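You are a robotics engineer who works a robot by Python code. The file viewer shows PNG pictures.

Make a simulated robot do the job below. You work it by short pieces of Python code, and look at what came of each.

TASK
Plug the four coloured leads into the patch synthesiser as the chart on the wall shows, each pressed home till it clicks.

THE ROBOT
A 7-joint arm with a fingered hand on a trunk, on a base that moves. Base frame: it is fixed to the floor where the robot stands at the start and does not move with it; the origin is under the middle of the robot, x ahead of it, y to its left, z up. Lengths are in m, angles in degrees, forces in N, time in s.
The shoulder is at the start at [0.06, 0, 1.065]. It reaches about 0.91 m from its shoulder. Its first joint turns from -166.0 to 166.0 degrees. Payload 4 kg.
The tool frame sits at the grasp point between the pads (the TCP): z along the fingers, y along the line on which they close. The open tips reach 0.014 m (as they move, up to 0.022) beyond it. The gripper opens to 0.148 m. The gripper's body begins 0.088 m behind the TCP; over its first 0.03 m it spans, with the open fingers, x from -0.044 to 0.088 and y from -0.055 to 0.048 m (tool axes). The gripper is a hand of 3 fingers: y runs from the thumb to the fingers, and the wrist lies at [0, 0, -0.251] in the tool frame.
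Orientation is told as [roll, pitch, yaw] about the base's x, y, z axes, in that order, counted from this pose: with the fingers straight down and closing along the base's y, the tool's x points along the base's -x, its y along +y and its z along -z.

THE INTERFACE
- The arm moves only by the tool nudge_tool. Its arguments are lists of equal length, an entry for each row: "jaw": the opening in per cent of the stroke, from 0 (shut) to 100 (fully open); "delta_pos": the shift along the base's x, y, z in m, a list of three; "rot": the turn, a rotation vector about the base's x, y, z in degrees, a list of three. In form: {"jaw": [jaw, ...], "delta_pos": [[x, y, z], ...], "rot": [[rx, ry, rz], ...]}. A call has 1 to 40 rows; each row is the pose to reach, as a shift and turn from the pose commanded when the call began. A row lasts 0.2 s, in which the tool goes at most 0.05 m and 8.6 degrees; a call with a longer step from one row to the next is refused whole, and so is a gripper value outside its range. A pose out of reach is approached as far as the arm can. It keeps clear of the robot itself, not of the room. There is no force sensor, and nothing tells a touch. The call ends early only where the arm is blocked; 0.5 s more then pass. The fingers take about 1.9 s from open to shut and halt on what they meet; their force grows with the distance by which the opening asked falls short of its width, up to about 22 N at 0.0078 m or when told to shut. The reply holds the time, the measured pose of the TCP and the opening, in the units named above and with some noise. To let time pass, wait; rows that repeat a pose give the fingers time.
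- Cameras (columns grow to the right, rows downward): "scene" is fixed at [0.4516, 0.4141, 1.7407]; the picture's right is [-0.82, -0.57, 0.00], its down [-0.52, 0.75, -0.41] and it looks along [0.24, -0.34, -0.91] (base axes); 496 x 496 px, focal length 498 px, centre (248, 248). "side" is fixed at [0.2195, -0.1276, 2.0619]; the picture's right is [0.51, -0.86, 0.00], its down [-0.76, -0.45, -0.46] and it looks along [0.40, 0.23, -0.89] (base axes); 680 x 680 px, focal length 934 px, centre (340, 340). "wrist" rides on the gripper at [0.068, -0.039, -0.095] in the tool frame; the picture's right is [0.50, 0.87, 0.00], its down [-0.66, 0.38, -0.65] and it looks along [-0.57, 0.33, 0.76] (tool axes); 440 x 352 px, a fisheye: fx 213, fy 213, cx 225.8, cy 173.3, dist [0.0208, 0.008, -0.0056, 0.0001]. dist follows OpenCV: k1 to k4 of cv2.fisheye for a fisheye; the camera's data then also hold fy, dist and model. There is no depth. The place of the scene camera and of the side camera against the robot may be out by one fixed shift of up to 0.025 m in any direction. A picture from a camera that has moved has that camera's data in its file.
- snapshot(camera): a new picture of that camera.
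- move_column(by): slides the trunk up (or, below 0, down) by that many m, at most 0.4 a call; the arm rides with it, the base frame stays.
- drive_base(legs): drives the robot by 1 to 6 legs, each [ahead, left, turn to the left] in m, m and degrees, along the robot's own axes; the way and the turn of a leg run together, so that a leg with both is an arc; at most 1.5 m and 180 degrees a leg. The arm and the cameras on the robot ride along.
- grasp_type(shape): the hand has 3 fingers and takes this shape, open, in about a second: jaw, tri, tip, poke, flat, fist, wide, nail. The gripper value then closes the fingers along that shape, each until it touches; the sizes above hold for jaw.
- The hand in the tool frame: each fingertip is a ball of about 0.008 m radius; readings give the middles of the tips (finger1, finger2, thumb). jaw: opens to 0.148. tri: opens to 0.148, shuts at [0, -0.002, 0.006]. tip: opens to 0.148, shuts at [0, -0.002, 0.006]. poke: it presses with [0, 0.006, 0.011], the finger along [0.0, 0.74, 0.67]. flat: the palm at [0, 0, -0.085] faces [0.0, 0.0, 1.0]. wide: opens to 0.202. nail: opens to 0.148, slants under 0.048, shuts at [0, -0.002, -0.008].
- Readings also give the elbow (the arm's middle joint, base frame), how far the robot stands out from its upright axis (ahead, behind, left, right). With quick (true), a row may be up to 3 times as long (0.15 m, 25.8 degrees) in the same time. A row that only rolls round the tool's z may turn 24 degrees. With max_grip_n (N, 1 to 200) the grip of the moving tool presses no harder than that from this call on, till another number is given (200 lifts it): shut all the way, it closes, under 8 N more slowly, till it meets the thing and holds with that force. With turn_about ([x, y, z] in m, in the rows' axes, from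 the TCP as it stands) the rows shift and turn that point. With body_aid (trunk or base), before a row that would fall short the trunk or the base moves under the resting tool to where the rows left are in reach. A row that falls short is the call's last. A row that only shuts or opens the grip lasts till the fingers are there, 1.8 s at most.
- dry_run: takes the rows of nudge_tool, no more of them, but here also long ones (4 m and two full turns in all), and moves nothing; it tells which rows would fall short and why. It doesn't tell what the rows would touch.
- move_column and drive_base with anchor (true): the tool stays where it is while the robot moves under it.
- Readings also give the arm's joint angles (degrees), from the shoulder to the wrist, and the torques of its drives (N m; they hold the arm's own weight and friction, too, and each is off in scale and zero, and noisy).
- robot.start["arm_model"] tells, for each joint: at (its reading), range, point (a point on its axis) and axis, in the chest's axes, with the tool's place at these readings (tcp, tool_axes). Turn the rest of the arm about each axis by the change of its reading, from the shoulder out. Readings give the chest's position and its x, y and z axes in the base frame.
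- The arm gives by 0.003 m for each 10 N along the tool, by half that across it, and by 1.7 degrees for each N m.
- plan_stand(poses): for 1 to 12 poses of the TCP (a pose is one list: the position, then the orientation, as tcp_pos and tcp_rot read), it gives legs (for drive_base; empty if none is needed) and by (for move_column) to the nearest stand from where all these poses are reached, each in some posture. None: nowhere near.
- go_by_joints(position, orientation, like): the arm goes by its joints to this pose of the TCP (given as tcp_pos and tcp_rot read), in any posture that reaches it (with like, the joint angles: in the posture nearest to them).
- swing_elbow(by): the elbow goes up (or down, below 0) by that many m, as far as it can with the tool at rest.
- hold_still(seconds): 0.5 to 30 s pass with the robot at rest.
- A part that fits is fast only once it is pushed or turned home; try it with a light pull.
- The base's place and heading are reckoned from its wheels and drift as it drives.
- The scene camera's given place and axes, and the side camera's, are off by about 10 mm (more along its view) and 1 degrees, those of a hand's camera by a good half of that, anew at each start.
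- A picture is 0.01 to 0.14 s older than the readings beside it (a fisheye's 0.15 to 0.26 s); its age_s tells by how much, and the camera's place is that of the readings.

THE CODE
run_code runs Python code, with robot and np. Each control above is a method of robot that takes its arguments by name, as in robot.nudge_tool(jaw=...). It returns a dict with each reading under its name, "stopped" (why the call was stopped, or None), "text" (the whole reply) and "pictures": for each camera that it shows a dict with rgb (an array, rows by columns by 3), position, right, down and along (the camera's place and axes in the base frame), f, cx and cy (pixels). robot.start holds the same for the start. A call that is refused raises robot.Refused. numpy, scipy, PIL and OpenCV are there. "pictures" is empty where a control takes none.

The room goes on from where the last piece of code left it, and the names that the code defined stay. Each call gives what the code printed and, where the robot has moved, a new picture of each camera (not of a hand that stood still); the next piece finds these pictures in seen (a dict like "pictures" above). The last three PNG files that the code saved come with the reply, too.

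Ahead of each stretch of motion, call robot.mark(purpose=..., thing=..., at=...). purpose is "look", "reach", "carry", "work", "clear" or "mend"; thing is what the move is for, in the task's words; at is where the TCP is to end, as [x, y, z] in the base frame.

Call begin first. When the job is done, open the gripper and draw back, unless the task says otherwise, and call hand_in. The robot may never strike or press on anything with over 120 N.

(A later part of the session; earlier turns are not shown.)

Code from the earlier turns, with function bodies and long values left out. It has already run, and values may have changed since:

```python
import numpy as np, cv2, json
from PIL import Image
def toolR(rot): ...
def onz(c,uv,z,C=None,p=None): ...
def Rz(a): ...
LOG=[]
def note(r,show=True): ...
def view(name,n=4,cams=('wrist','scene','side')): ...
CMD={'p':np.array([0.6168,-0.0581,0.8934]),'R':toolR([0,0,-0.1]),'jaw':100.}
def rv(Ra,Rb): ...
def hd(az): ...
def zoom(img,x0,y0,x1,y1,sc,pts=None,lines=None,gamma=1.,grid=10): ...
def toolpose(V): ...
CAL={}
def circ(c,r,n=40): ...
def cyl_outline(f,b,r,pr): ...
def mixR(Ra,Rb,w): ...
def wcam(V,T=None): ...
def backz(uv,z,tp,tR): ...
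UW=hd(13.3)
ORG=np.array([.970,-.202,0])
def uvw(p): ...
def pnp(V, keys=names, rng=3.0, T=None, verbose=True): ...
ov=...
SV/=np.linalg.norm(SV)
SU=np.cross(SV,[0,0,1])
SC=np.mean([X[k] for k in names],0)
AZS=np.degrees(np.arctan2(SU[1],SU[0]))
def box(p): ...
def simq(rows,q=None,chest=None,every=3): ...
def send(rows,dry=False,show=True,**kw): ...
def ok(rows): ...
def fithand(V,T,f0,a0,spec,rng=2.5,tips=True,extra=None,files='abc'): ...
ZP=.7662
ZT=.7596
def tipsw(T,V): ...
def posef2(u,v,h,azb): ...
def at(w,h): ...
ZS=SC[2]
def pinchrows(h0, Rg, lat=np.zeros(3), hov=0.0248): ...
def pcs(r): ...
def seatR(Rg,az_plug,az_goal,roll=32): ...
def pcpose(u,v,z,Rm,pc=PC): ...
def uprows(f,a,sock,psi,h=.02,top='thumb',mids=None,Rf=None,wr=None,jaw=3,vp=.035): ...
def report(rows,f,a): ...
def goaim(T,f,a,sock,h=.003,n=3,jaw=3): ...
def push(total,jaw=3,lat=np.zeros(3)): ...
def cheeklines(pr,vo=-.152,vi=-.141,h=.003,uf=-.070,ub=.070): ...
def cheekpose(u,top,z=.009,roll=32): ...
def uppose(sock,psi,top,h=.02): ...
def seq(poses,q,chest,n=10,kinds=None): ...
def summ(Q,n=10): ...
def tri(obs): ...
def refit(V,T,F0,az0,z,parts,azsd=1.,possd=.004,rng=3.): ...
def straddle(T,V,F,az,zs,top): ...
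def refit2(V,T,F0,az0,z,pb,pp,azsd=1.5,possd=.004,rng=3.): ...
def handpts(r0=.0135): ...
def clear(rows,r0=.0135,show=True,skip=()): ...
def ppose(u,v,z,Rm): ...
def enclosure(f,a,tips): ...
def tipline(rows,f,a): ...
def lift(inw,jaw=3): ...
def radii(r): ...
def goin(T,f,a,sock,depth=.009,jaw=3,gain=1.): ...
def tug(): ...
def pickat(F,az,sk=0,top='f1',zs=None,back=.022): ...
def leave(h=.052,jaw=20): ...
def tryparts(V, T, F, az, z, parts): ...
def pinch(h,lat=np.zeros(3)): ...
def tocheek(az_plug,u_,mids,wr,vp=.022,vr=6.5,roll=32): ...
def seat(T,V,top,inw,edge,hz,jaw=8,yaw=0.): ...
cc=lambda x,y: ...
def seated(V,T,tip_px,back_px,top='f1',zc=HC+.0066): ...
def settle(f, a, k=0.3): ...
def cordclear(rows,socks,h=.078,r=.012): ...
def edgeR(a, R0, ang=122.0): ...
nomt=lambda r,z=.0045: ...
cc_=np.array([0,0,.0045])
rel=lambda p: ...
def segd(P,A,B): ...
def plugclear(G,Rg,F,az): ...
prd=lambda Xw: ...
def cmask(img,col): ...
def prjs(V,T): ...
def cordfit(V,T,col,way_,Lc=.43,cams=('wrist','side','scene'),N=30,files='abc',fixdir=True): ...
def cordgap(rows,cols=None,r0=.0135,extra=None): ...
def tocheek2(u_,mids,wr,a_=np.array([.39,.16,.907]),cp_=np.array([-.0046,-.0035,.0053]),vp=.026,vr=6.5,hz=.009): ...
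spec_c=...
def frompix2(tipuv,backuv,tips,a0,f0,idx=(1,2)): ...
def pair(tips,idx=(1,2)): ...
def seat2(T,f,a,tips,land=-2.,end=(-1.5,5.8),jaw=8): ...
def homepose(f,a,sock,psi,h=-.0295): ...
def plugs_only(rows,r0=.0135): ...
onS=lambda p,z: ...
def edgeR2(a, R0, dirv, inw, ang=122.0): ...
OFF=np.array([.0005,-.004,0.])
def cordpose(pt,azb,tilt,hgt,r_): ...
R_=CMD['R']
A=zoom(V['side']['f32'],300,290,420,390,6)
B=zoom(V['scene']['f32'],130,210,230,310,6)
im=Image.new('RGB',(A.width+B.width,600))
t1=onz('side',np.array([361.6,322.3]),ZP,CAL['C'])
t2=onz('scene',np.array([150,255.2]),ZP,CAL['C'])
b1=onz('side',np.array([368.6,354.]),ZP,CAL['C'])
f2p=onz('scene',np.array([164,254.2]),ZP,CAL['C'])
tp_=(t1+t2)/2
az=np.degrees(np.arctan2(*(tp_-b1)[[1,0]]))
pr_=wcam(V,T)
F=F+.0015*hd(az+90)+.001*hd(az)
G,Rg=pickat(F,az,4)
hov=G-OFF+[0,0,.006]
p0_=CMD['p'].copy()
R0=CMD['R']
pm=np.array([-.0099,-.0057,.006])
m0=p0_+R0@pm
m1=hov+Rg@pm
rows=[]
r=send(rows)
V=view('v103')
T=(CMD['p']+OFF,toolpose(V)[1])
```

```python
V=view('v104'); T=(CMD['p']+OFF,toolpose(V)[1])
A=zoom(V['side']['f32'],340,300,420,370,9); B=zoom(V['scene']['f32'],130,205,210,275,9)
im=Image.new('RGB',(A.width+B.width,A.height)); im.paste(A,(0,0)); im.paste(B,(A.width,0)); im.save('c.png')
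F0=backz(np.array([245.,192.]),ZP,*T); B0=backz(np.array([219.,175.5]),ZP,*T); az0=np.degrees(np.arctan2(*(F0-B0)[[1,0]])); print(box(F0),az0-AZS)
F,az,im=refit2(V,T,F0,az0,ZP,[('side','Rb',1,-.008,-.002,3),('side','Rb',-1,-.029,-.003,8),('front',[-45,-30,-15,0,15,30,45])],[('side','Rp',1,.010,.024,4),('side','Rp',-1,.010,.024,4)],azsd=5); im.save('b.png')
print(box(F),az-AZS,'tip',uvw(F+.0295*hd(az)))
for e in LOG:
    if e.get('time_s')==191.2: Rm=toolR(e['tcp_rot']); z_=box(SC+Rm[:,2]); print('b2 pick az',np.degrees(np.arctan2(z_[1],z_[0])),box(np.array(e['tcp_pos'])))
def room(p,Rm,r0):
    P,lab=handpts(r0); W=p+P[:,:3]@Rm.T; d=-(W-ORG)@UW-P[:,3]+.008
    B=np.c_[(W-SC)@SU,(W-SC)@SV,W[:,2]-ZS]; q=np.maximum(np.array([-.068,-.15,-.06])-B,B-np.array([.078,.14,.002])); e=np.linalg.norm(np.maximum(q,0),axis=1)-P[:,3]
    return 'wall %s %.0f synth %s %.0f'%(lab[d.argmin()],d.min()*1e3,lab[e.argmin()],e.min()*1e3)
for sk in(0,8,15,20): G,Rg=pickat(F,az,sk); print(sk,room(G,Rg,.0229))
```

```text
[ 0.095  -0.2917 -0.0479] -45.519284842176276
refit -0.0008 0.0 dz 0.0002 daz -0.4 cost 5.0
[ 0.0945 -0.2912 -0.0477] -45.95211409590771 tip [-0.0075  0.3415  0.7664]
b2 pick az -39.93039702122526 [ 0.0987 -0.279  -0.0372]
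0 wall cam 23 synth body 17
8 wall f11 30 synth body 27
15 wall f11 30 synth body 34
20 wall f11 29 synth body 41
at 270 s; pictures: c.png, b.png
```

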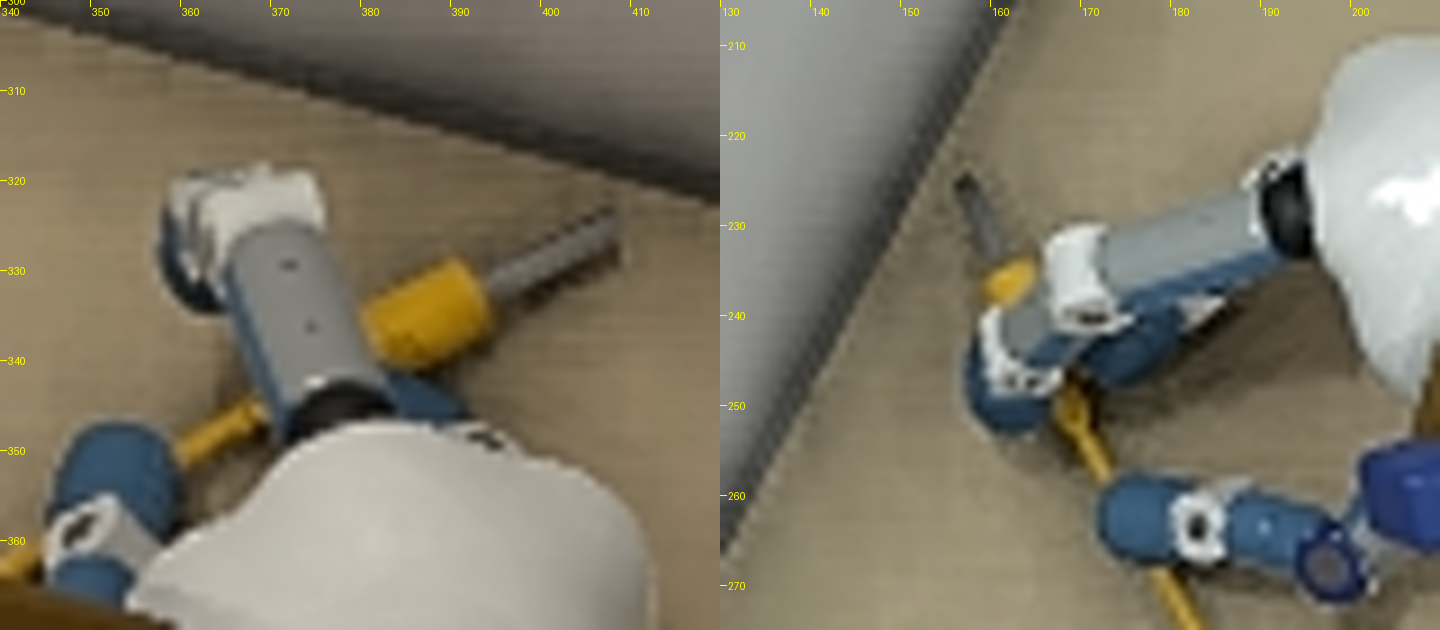

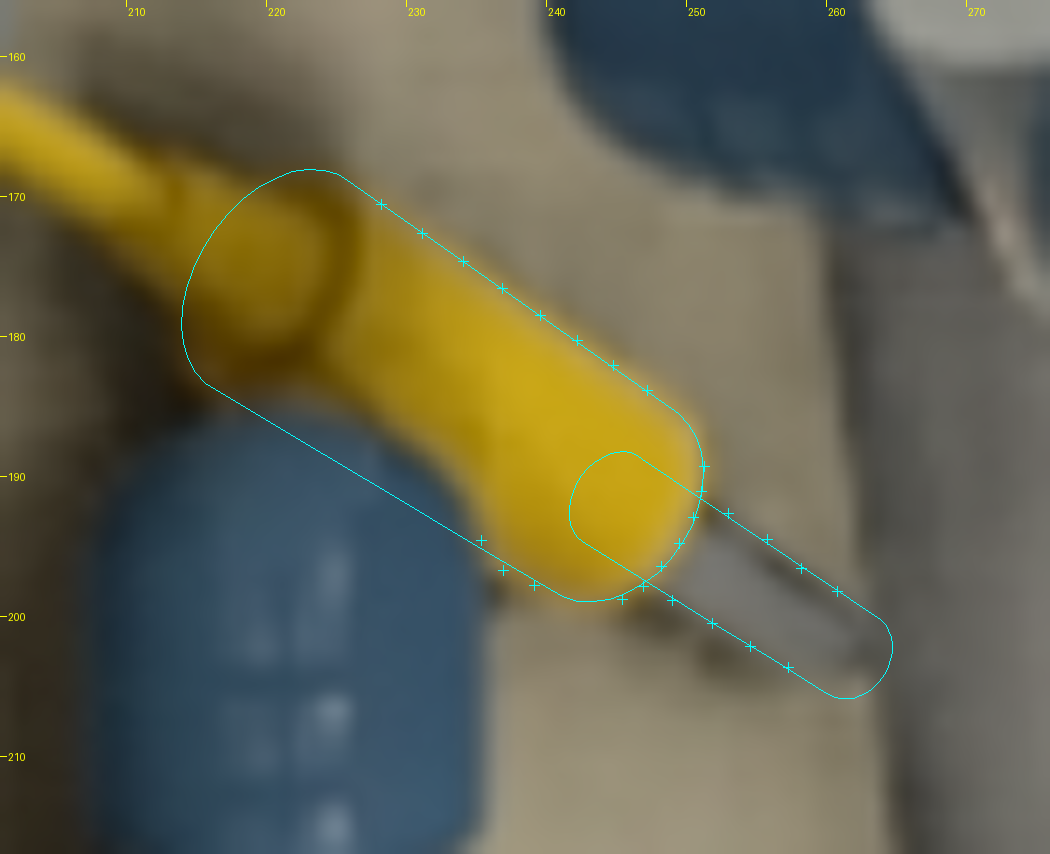

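```python
straddle(T,V,F,az,ZT,'f1')
G,Rg=pickat(F,az,7); hov=G-OFF+[0,0,.0145]
p0_=CMD['p'].copy(); R0=CMD['R']; m0=p0_+R0@pm; m1=hov+Rg@pm
rows=[]
for w,wz in zip((0.02,.1,.21,.32,.43,.54,.65,.76,.87,.96,1),(.7,1.2,1.4,1.4,1.4,1.4,1.4,1.3,1.2,1.05,1)):
    Rm=mixR(R0,Rg,w); d=m1-m0; rows.append((m0+d*[w,w,wz]-Rm@pm,Rm,20))
print([room(p+OFF,Rm,.0229) for p,Rm,_ in rows]); simq(rows,every=2); cordgap(rows,['blue'],.0229); print(ok(rows))
```

```text
pinch middle: along -0.0510 left -0.0099 height 0.0151 tips [(np.float64(-0.046), np.float64(0.009), np.float64(0.042)), (np.float64(-0.0321), np.float64(-0.0154), np.float64(0.0146)), (np.float64(-0.0699), np.float64(-0.0043), np.float64(0.0156))]
['wall f11 56 synth th1 78', 'wall f11 53 synth th2 74', 'wall f11 49 synth th2 68', 'wall f11 46 synth th2 63', 'wall f11 43 synth th2 58', 'wall f11 40 synth th2 54', 'wall f11 37 synth th2 51', 'wall f11 35 synth th2 49', 'wall f11 33 synth body 43', 'wall f11 31 synth body 35', 'wall f11 31 synth body 32']
1 [ 16.  15.   1. 105.  68.  48. -41.] 0.0
3 [ 13.  10.   2. 111.  71.  34. -35.] 0.0
5 [  8.   7.   4. 115.  73.  17. -24.] 0.0
7 [-39.   8. -39. 115.  45.   4.  19.] 0.01
9 [-74.  28. -79. 112.  46.  11.  43.] 0.0
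11 [-75.  41. -86. 108.  47.  19.  55.] 0.0
1:b/cam 55 | 2:b/cam 50 | 3:b/cam 42 | 4:b/cam 36 | 5:b/th2 34 | 6:b/th2 29 | 7:b/th2 24 | 8:b/th2 19 | 9:b/body 12 | 10:b/body 6 | 11:b/body 4
every row is in reach
True
at 270 s; pictures: scene, wrist, side
```

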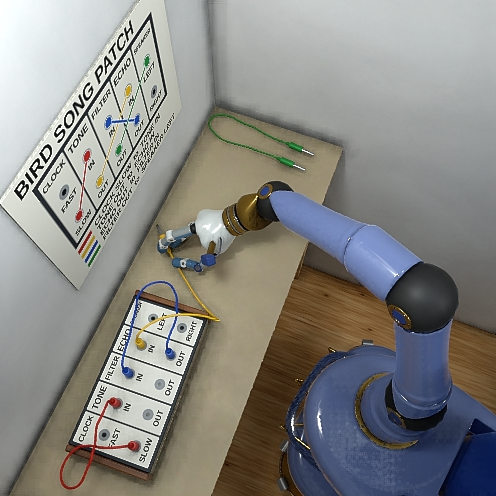

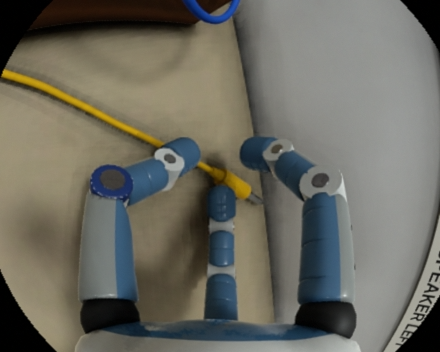

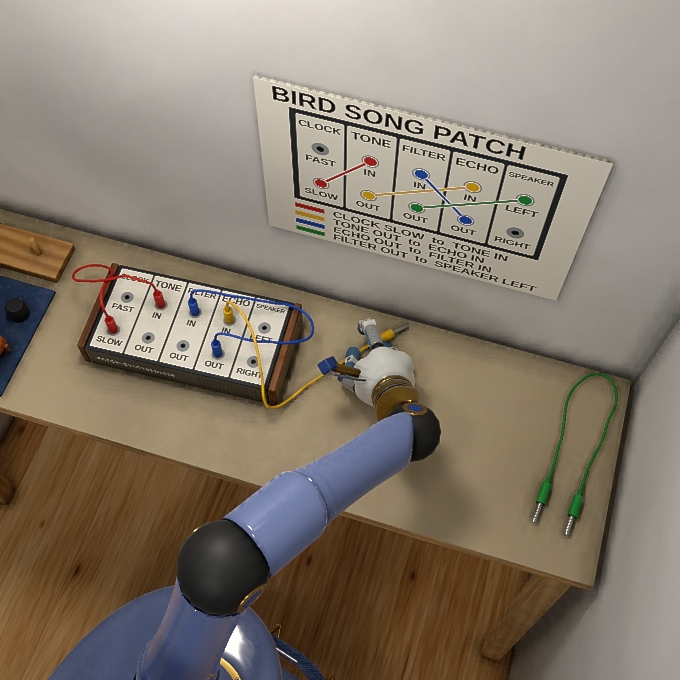

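```python
robot.mark(purpose='reach',thing='yellow lead',at=[float(v) for v in G-OFF])
r=send(rows[:2])
r=robot.move_column(by=-.08,anchor=True); note(r,False); print(r['stopped'],r['time_s'],np.array(r['tcp_pos'])-CMD['p'],r['chest position'],r['joint angles'])
rows=rows[2:]
simq(rows,every=2); d=send(rows,dry=True); print(d['text'])
V=view('v105'); T=(CMD['p']+OFF,toolpose(V)[1]); print(T[0]-toolpose(V)[0])
ov(V,(F-T[0])@T[1],hd(az)@T[1],box=(150,90,310,250),sc=7).save('a.png')
```

```text
t 270.7 err mm [-1.5 -0.7  1.4] deg [ 0.2 -0.   0.3] w 0.0286 tips [[19.2, 10.7, 6.4], [-20.0, 11.3, 6.1], [0.5, -22.4, 5.6]] 
  q [15.1, 12.2, 1.5, 108.0, 69.3, 43.2, -38.7] tau [-0.15, -10.93, 0.22, -6.65, 0.55, 0.09, 0.11]
None 272.4 [-0.0022 -0.0017  0.0012] [0.1948, 0.1338, 0.6738] [13.0, 8.3, -0.8, 98.5, 58.2, 49.6, -22.3]
1 [ 11.   6.  -0. 101.  56.  41. -15.] 0.0
3 [  5.   3.   1. 105.  42.  25.   9.] 0.0
5 [ -7.   2.  -3. 106.  -6.  17.  67.] 0.0
7 [-18.   6.  -8. 102. -45.  27. 117.] 0.0
9 [-22.   9.  -8.  99. -52.  36. 130.] 0.0
every row is in reach
every row is in reach
fingertips at the last pose, as now bent (base frame): [[0.854, 0.15, 0.811], [0.828, 0.139, 0.784], [0.844, 0.175, 0.784]]
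[ 0.0019 -0.0016 -0.0009]
at 272 s; pictures: scene, wrist, side, a.png
```

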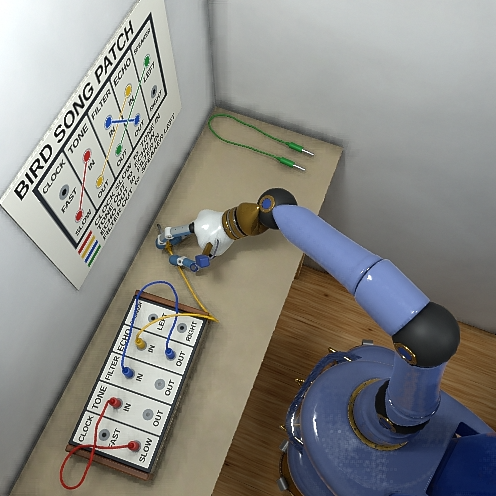

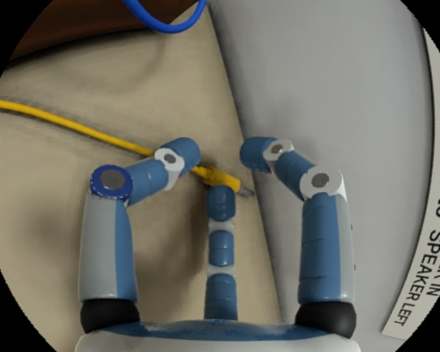

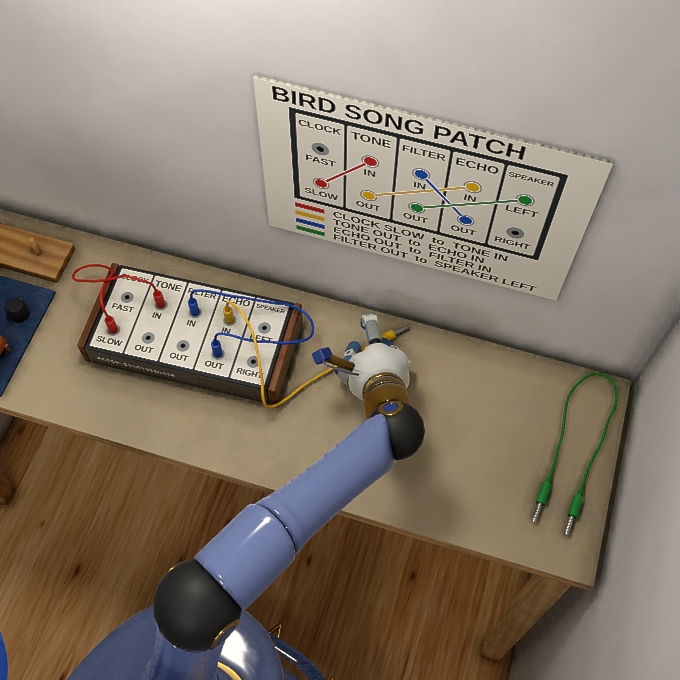

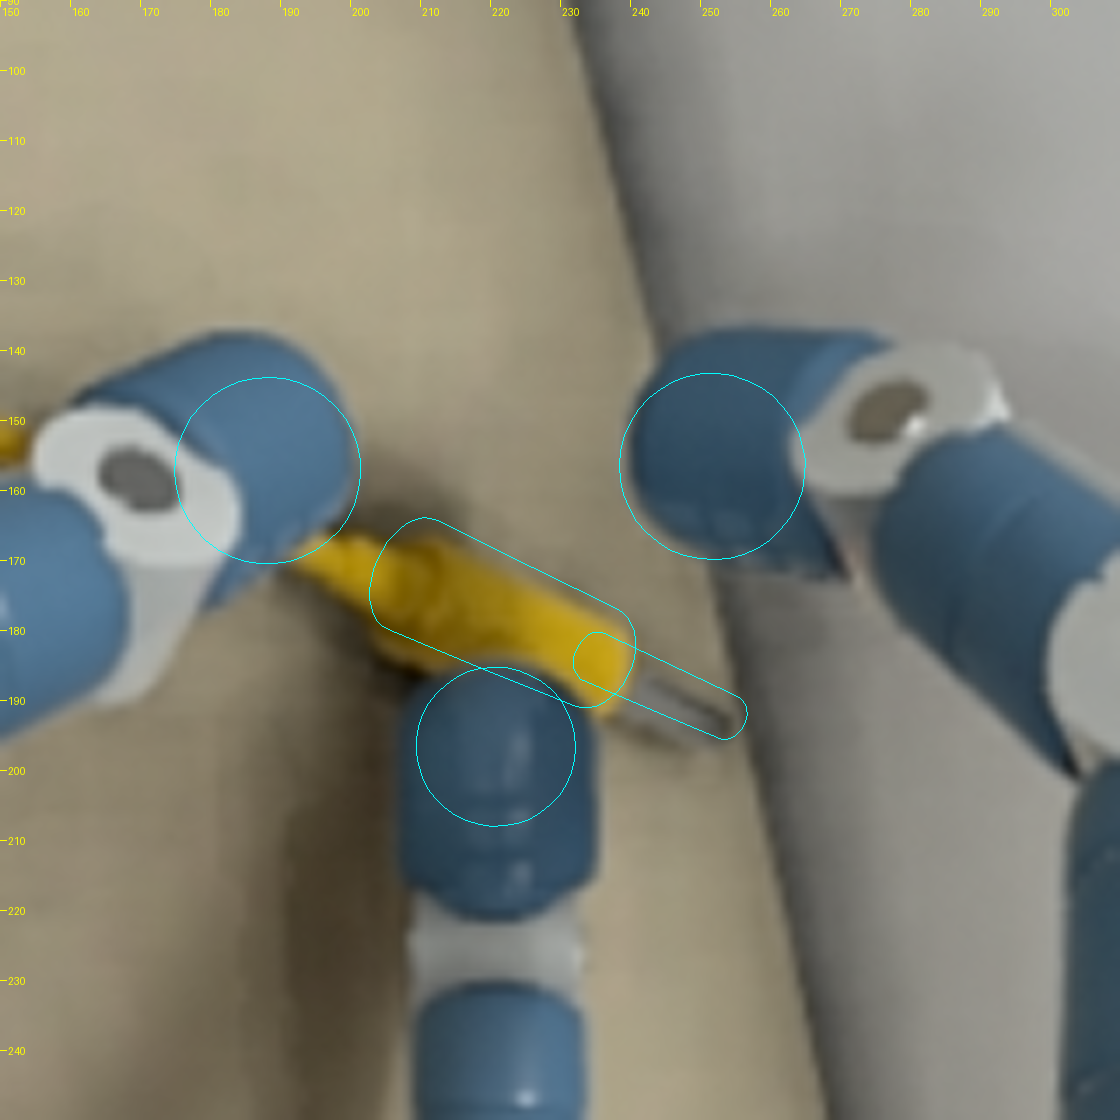

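```python
rows=[(p-.0015*hd(az+90)*min(1,(i+1)/4),Rm,j) for i,(p,Rm,j) in enumerate(rows)]; F=F-.002*hd(az+90)
r=send(rows)
V=view('v106'); T=(CMD['p']+OFF,toolpose(V)[1]); print(T[0]-toolpose(V)[0])
ov(V,(F-T[0])@T[1],hd(az)@T[1],box=(150,90,310,250),sc=7).save('a.png')
```

```text
t 274.7 err mm [-1.4 -1.   1.7] deg [-0.2  0.1  0.2] w 0.0286 tips [[19.2, 10.7, 6.4], [-20.0, 11.3, 6.1], [0.5, -22.4, 5.6]] 
  q [-17.4, 8.1, -3.3, 99.1, -53.3, 36.7, 130.0] tau [-0.1, -11.28, -0.1, -6.74, -0.54, -0.32, 0.1]
[ 0.0015 -0.0022 -0.0022]
at 275 s; pictures: scene, wrist, side, a.png
```

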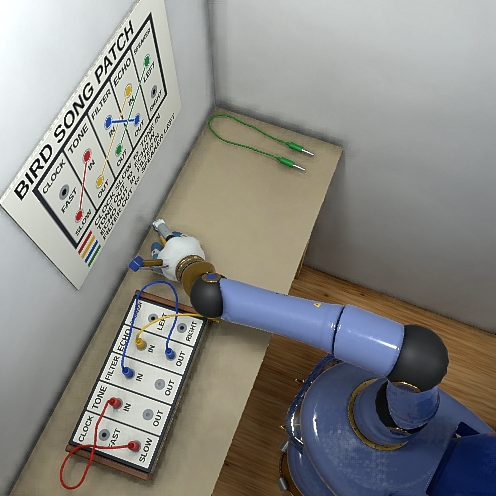

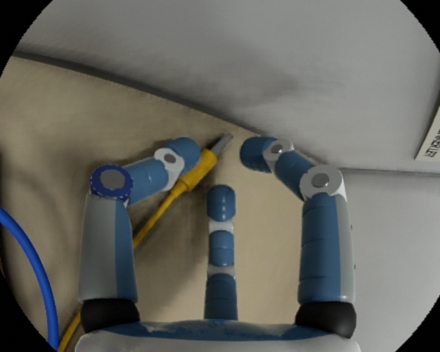

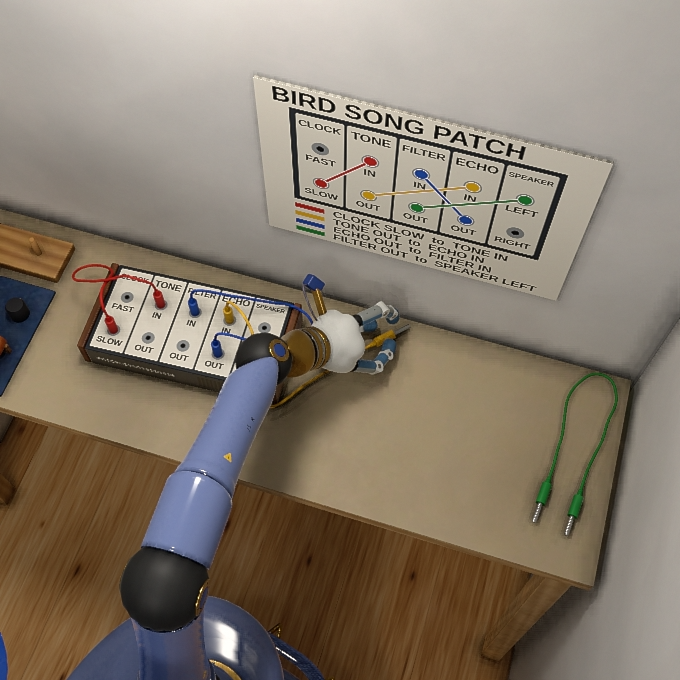

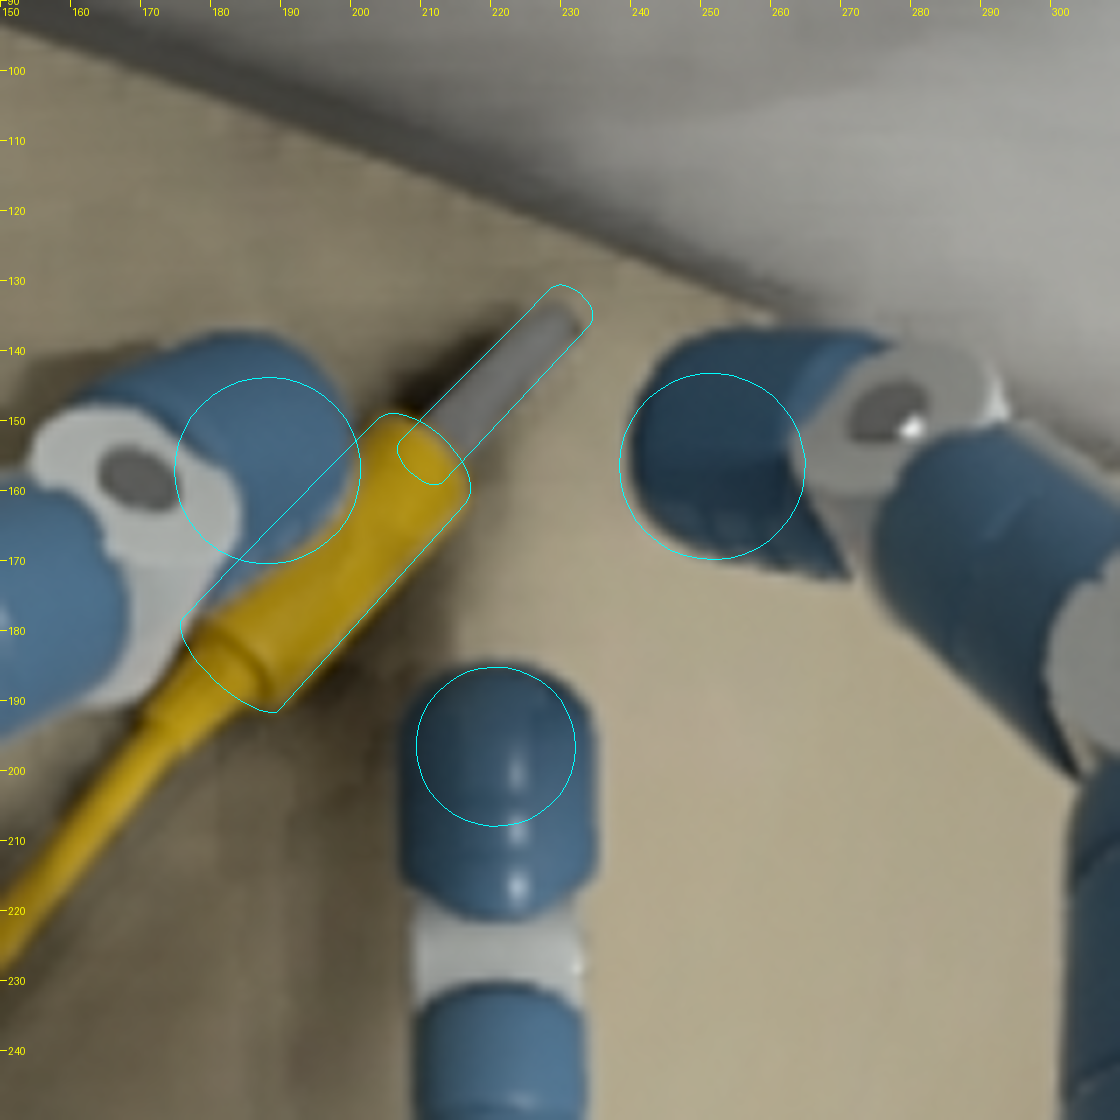

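```python
Fn,azn,im=refit2(V,T,F,az,ZP,[('side','Rb',1,-.031,-.003,8),('side','Rb',-1,-.004,-.001,2),('front',[-45,-30,-15,0,15,30,45,60]),('back',[110,120])],None); im.save('b.png')
s,l,h=straddle(T,V,Fn,azn,ZT,'f1')
dz=Fn[2]-ZP
if abs(l)<.004 and abs(s+.0245)<.005:
    r=pinch(h+.0005-.3*dz,lat=-l*hd(azn+90)+(-.0245-s)*hd(azn)); print(radii(r))
    V=view('v107'); T=(toolpose(V)[0]+np.array([.0005,-.0025,0]),toolpose(V)[1])
    ov(V,(Fn*[1,1,0]+[0,0,ZP]-T[0])@T[1],hd(azn)@T[1],box=(150,90,310,250),sc=7).save('a.png')
    straddle(T,V,Fn,azn,ZT,'f1')
```

```text
refit 0.0013 -0.0015 dz -0.0019 daz 0.5 cost 10.8
pinch middle: along -0.0249 left 0.0018 height 0.0236 tips [(np.float64(-0.0056), np.float64(0.0047), np.float64(0.0505)), (np.float64(-0.0226), np.float64(-0.0178), np.float64(0.0232)), (np.float64(-0.0271), np.float64(0.0214), np.float64(0.024))]
t 276.6 err mm [-0.8  0.9  3.6] deg [-0.1 -0.2  0.4] w 0.0196 tips [[5.7, 4.3, 1.1], [-10.9, 9.7, 4.4], [-0.1, -13.2, 4.2]] 
  q [-17.9, 8.7, -4.1, 102.3, -57.6, 33.9, 135.3] tau [1.67, -7.73, -1.49, -3.45, 0.08, 0.73, -0.03]
[0.0071 0.0146 0.0132]
pinch middle: along -0.0230 left -0.0018 height 0.0086 tips [(np.float64(-0.0185), np.float64(-0.0009), np.float64(0.0209)), (np.float64(-0.0208), np.float64(-0.0142), np.float64(0.0094)), (np.float64(-0.0252), np.float64(0.0107), np.float64(0.0078))]
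at 277 s; pictures: scene, wrist, side, b.png, a.png
```

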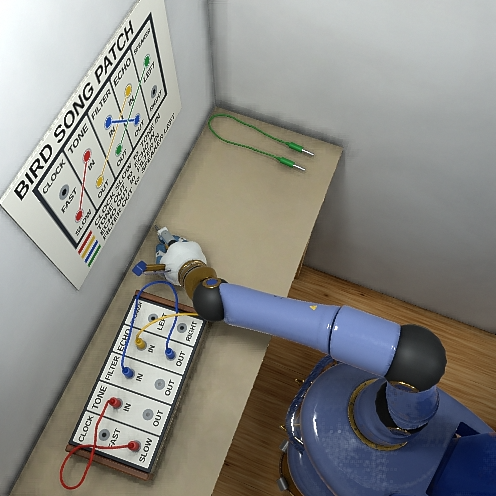

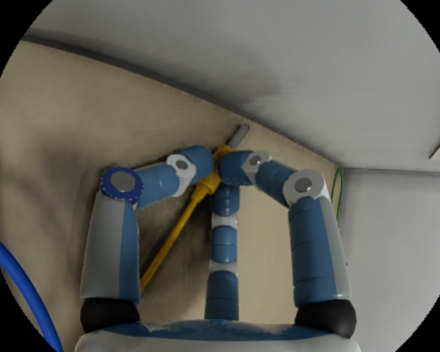

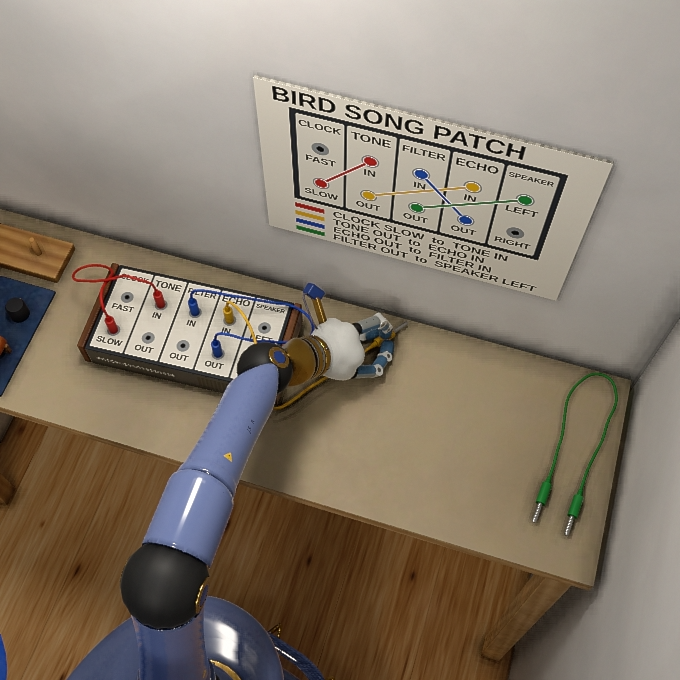

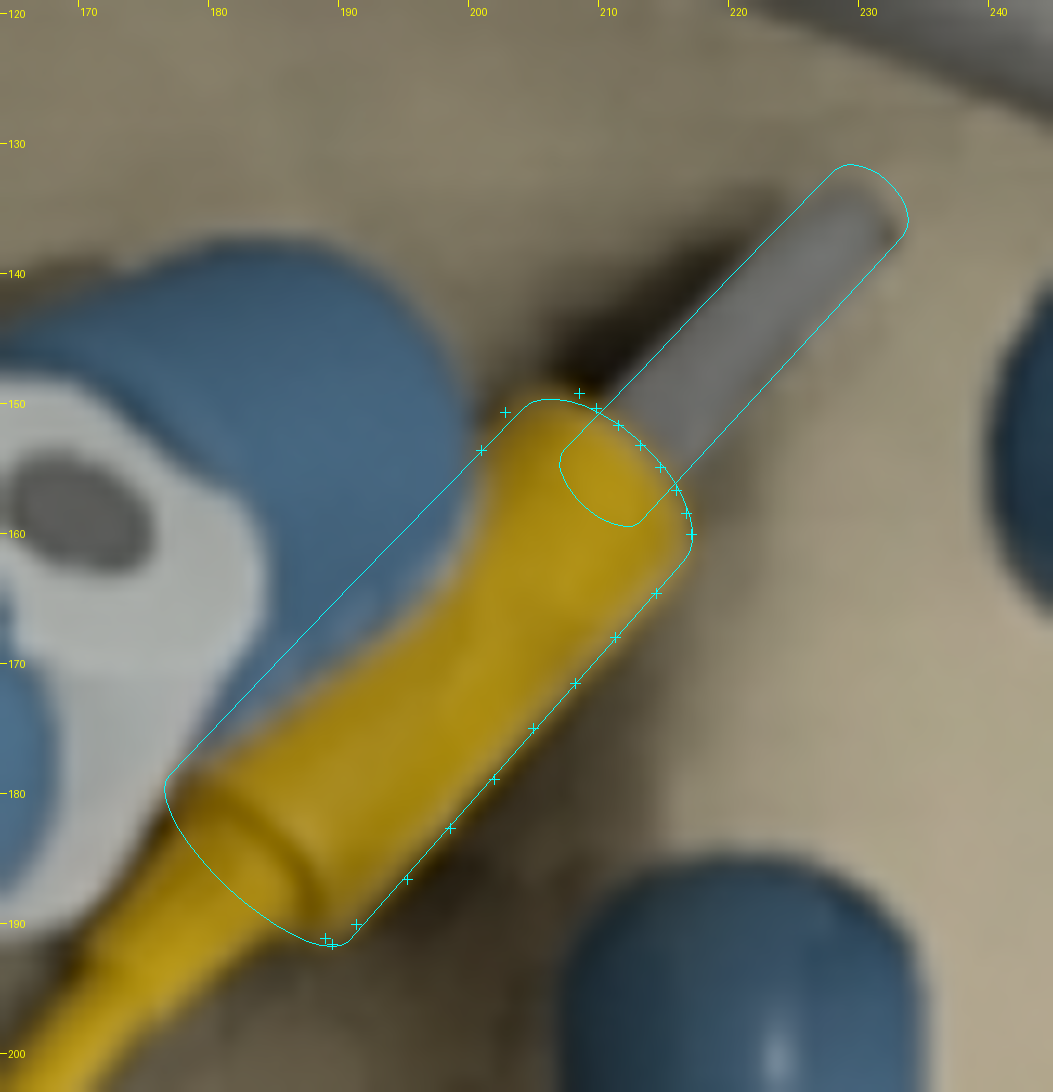

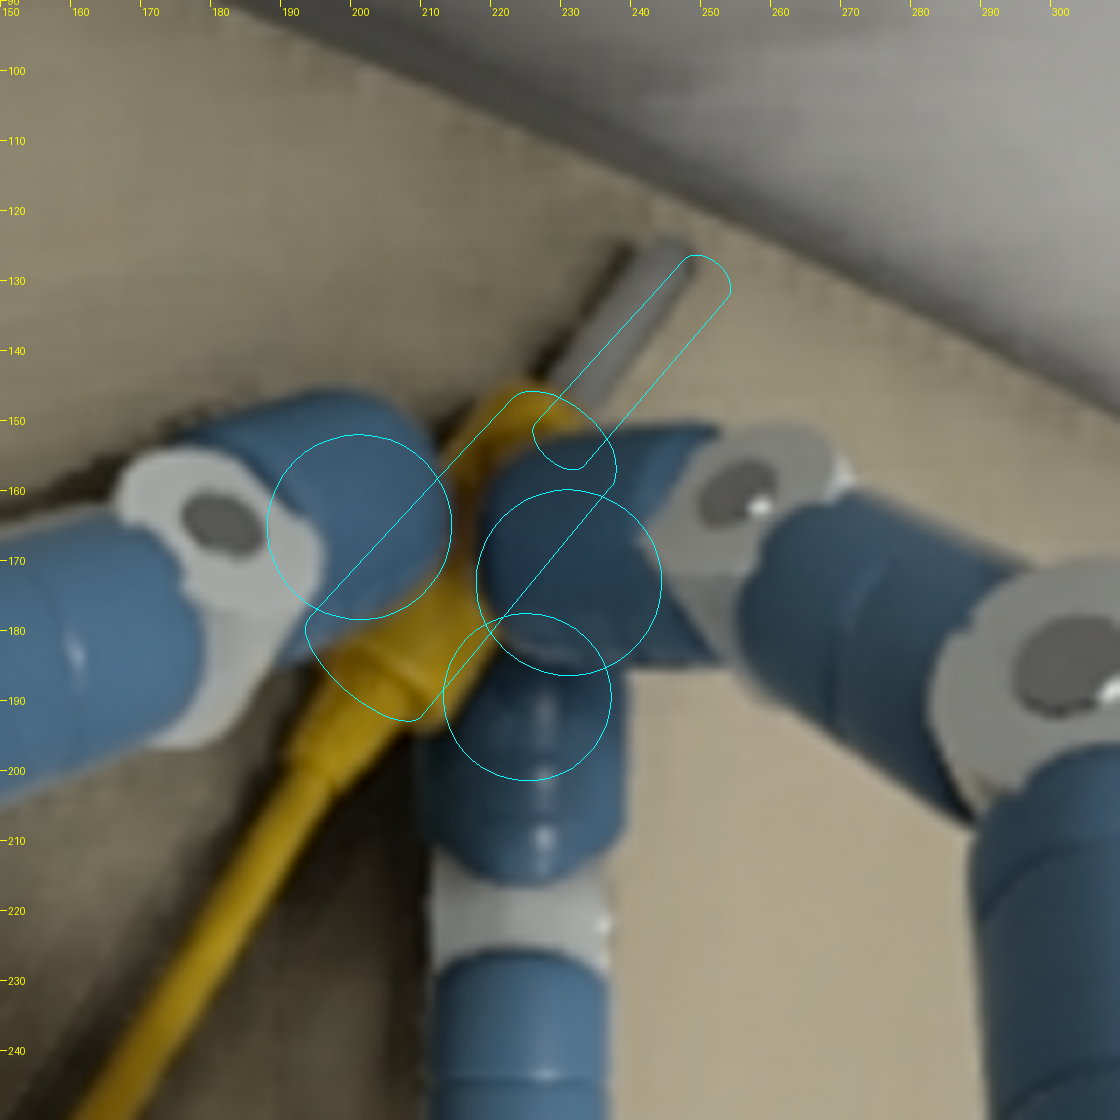

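```python
aM=np.array([.42,.24,.875]); cpM=np.array([-.0075,-.0045,.006]); fM=cpM+.024*aM/np.linalg.norm(aM)
rows=tocheek2(-.045,[lambda b:b+[-.012,0,.028],[.0,-.255,.012],[-.046,-.21,.026]],[.08,.55,.85],a_=aM,cp_=cpM,vr=7.5,hz=.0075)
print(len(rows)); clear(rows); cordgap(rows,['blue'],extra=(fM,aM)); simq(rows,every=2); print(ok(rows))
tipline(rows,fM,aM)
```

```text
12
1:table/f21 2 | 2:table/f21 22 | 3:table/f21 33 | 4:table/f21 42 | 5:table/f21 48 | 6:table/f21 52 | 7:synth/th2 51 | 8:synth/th1 43 | 9:synth/th1 33 | 10:synth/th0 28 | 11:synth/f20 18 | 12:synth/f20 10
1:b/body -3 | 2:b/body 16 | 3:b/th2 24 | 4:b/th2 26 | 5:b/th2 35 | 6:b/th1 44 | 7:b/th1 49 | 8:b/plug 40 | 9:b/plug 17 | 10:b/plug -0 | 11:b/plug 4 | 12:b/plug 13
1 [-18.   9.  -4. 101. -56.  35. 134.] 0.0
3 [-14.  -0.  -6. 106. -37.  26. 113.] 0.0
5 [-31. -11. -28. 113.   1.  20.  73.] 0.0
7 [-45. -24. -40. 119.   9.  22.  61.] 0.0
9 [-51. -30. -41. 123.  12.  20.  59.] 0.0
11 [-56. -31. -42. 126.  14.  17.  58.] 0.0
12 [-57. -31. -42. 127.  14.  15.  58.] 0.0
every row is in reach
True
1:[119, -311, -50] 3:[94, -302, -17] 5:[58, -276, 4] 7:[20, -242, 18] 9:[8, -195, 26] 11:[8, -157, 24] 12:[8, -153, 16]
at 277 s; pictures: scene, wrist, side
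```

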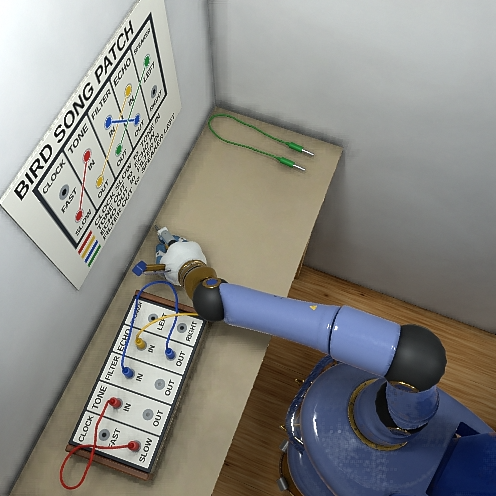

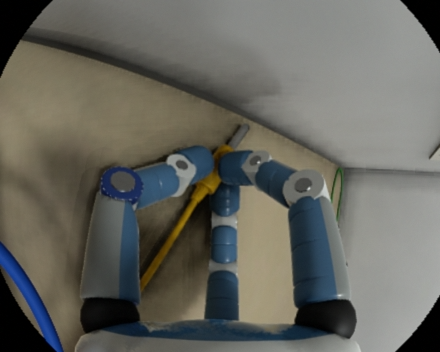

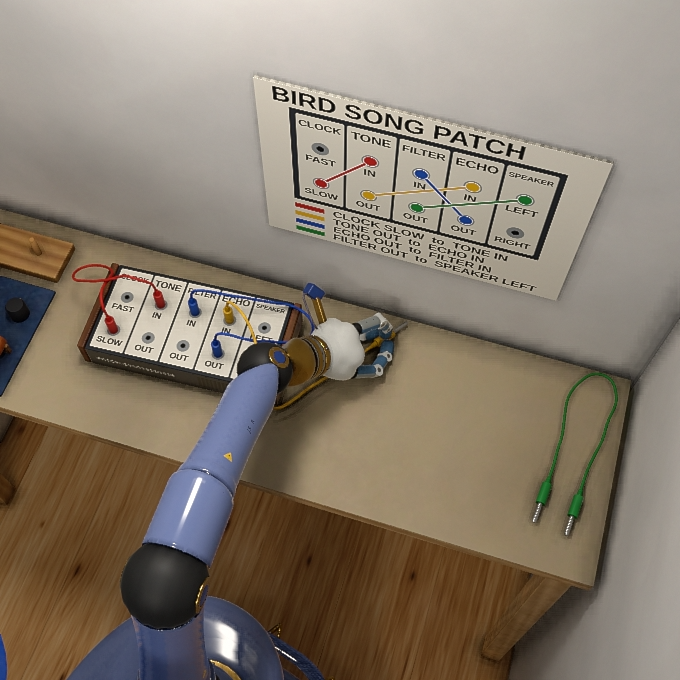

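```python
robot.mark(purpose='carry',thing='yellow lead',at=[float(v) for v in rows[-1][0]])
r=send(rows); print(radii(r))
V=view('v108',n=2); T=pnp(V); print(T[0]-CMD['p'])
zoom(V['wrist']['f32'],170,100,280,230,8,gamma=.8).save('c.png')
```

```text
t 279.4 err mm [-2.2 -1.2 -0.1] deg [-0.3 -0.2 -0. ] w 0.0163 tips [[9.0, 5.3, 3.6], [-13.0, 7.3, 5.4], [-0.4, -15.2, 4.9]] 
  q [-47.1, -28.1, -36.5, 127.3, 33.4, 17.6, 40.1] tau [0.57, -0.58, 2.5, -7.23, 0.17, -0.54, 0.11]
[0.0104 0.0149 0.0152]
pnp ['FAST', 'FIN', 'EIN', 'LEFT', 'TOUT', 'FOUT', 'EOUT', 'RIGHT'] shift mm [ 1.3 -3.4  0.8] deg [0.13 0.1  0.2 ] cost 2.9
[-0.0003 -0.0045  0.0007]
at 279 s; pictures: scene, wrist, side, c.png
```

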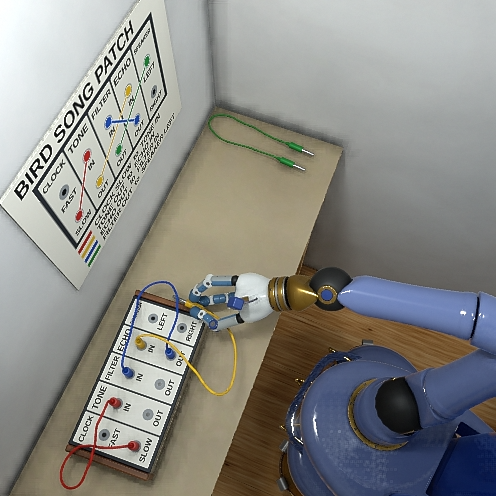

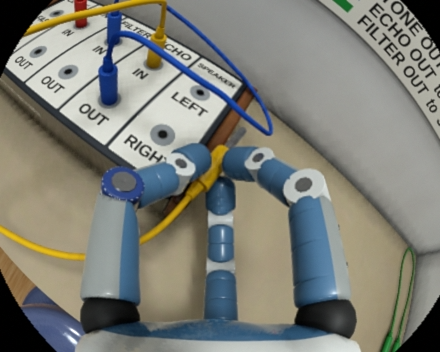

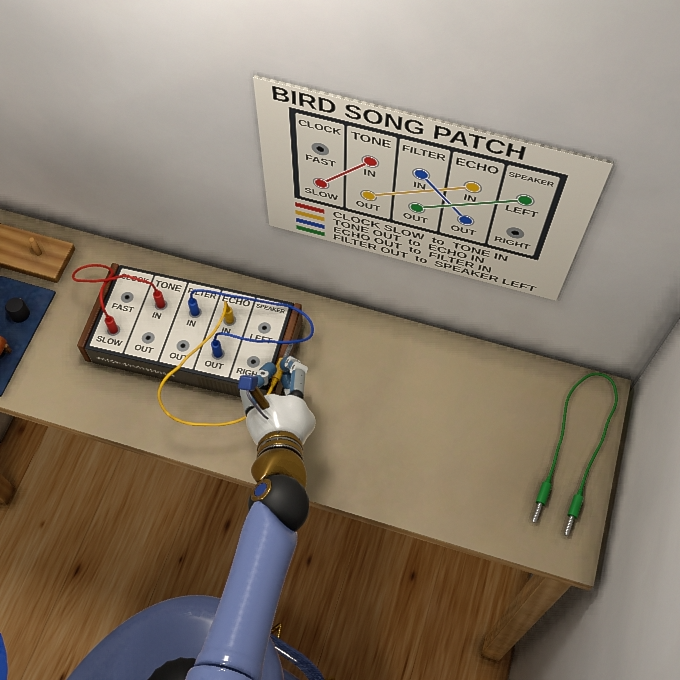

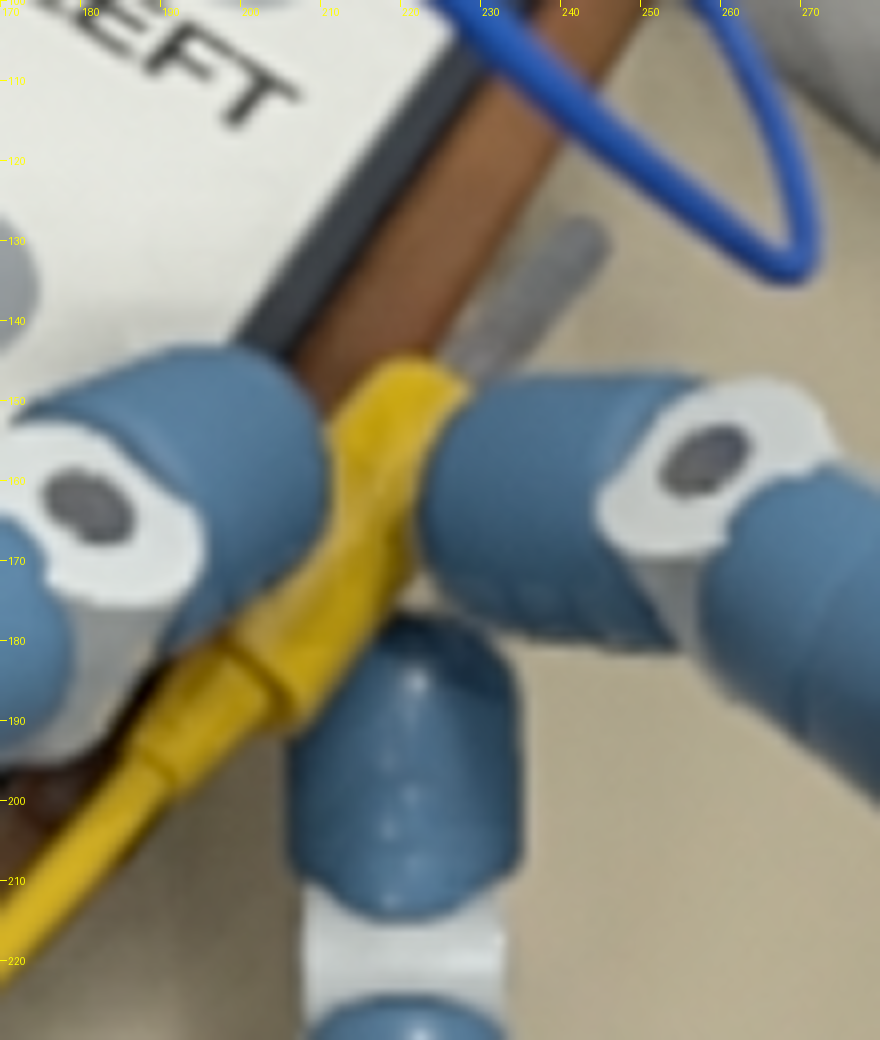

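```python
f,a=frompix2(np.array([242.5,130.5]),np.array([199.5,185.5]),V['r']['fingertips'],np.array([.45,.3,.84]),np.array([0,.002,.028])); print(f,a)
f,a=fithand(V,T,f,a,spec_c,tips=False,extra=pair(V['r']['fingertips'])); enclosure(f,a,V['r']['fingertips'])
print('plug front',rel(T[0]+T[1]@f),'back',rel(T[0]+T[1]@(f-.032*a)),'centre',rel(T[0]+T[1]@cc_),'tips',[rel(t).tolist() for t in tipsw(T,V)])
rows=seat2(T,f,a,V['r']['fingertips']); print([rel(p+T[0]-CMD['p']+Rm@cc_).tolist() for p,Rm,_ in rows],rv(rows[-1][1],CMD['R'])); print(ok(rows))
```

```text
[0.0001 0.0027 0.0276] [0.3861 0.3412 0.8571]
f [0.0001 0.0025 0.0297] a [0.4138 0.3103 0.8558] theta 31.1 tip [0.0123 0.0117 0.0549] cost 65.5 tip dist [0.0212 0.0131 0.0143] axial [-0.0178 -0.0247 -0.0269]
gaps between the tips, round the barrel [221.  68.  71.]
plug front [-20.3  -3.5  11.3] back [-52.2  -1.1  11.4] centre [-43.   -7.3  21.8] tips [[-38.7, -12.5, 29.9], [-45.9, -14.5, 9.1], [-46.4, 7.4, 22.6]]
[[-42.7, -7.8, 20.2], [-42.6, -8.0, 17.0], [-42.6, -6.3, 13.8], [-42.6, -4.7, 11.1], [-42.6, -3.1, 8.5], [-42.6, -1.5, 5.8]] [2.2997 0.3629 4.2853]
every row is in reach
True
at 279 s; pictures: scene, wrist, side, a.png
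```

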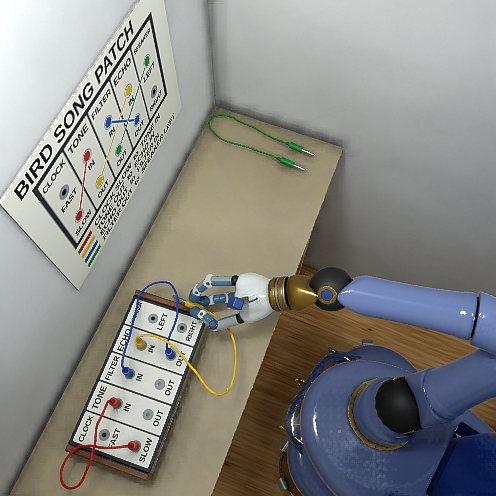

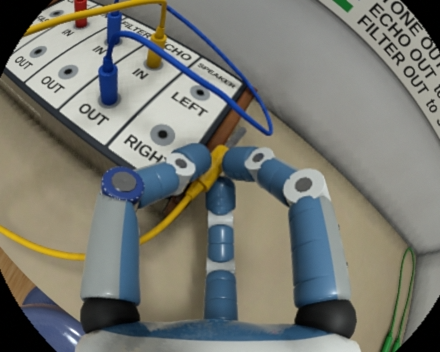

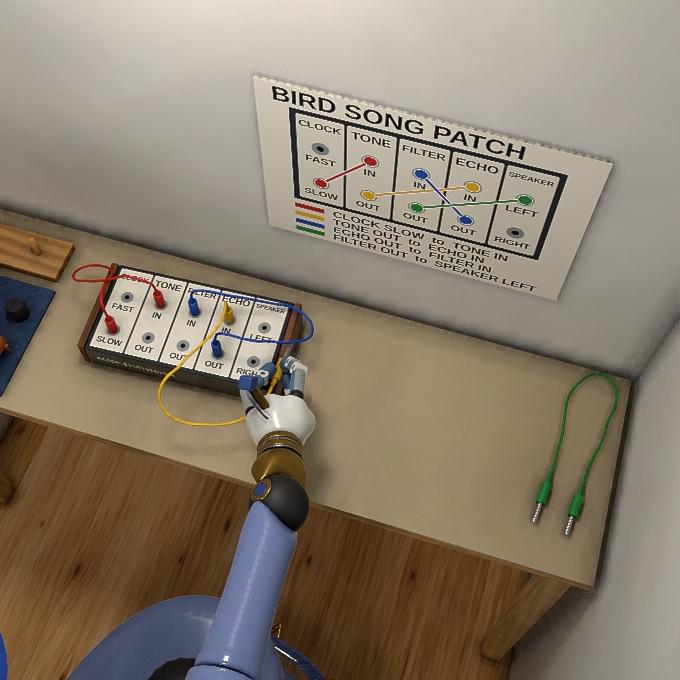

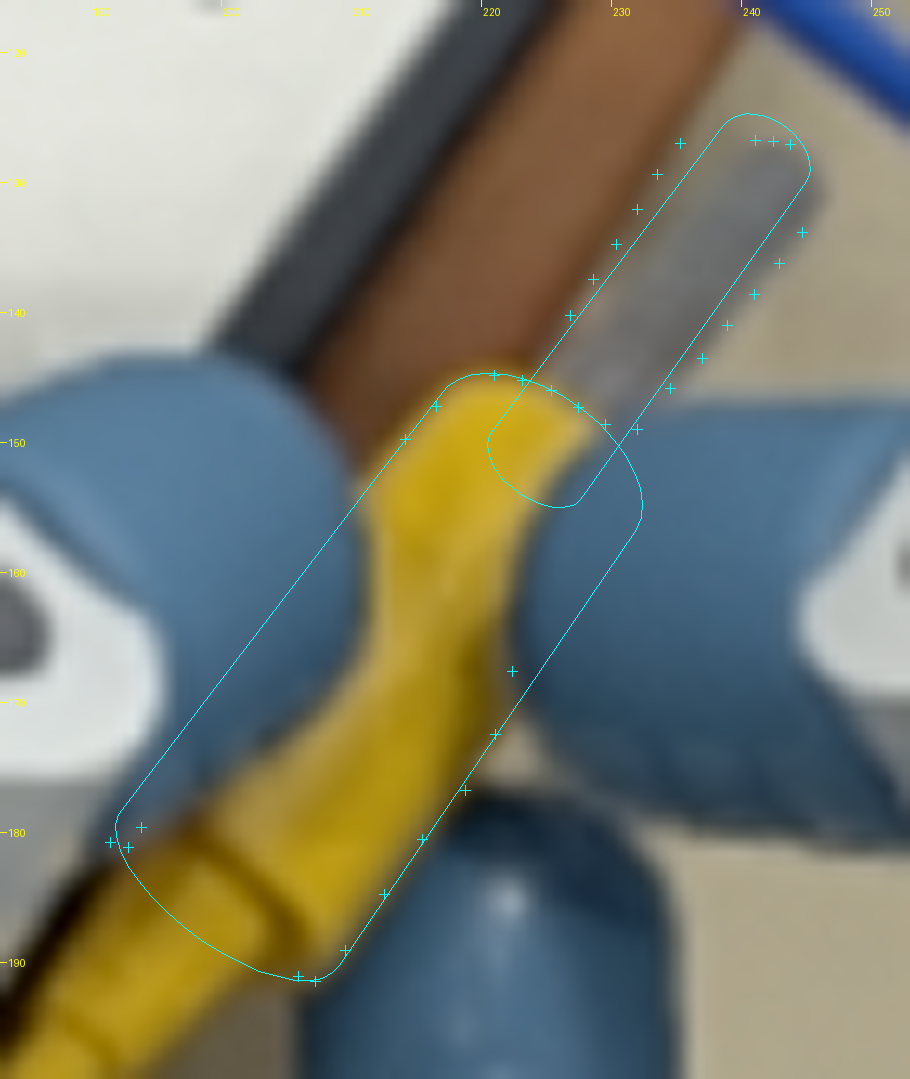

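```python
r=send(rows,max_grip_n=4); print(radii(r))
V=view('v109',n=2); T=pnp(V); print(T[0]-CMD['p'])
print('centre',rel(T[0]+T[1]@cc_),'tips',[rel(t).tolist() for t in tipsw(T,V)])
zoom(V['wrist']['f32'],170,100,280,230,8,gamma=.8,lines=[circ(np.array(t),.008) for t in V['r']['fingertips']]).save('c.png')
```

```text
t 281.1 err mm [ 0.1 -2.9  3.8] deg [-0.2 -0.2 -0.2] w 0.0166 tips [[11.0, 4.7, 3.6], [-9.4, 6.8, 4.9], [-0.2, -16.0, 4.7]] 
  q [-57.4, -30.8, -46.3, 128.3, 36.5, 17.7, 33.1] tau [-0.25, 3.14, 2.74, -3.24, -0.05, 0.53, 0.04]
[0.012  0.0116 0.016 ]
pnp ['TIN', 'EIN', 'LEFT', 'TOUT', 'FOUT', 'EOUT', 'RIGHT'] shift mm [-0.6 -2.5  0.3] deg [0.17 0.23 0.05] cost 2.8
[-0.0008 -0.006   0.0032]
centre [-43.5  -2.8   8.3] tips [[-38.3, -7.3, 18.1], [-44.9, -9.2, -1.2], [-48.3, 12.4, 10.0]]
at 281 s; pictures: scene, wrist, side, c.png
```

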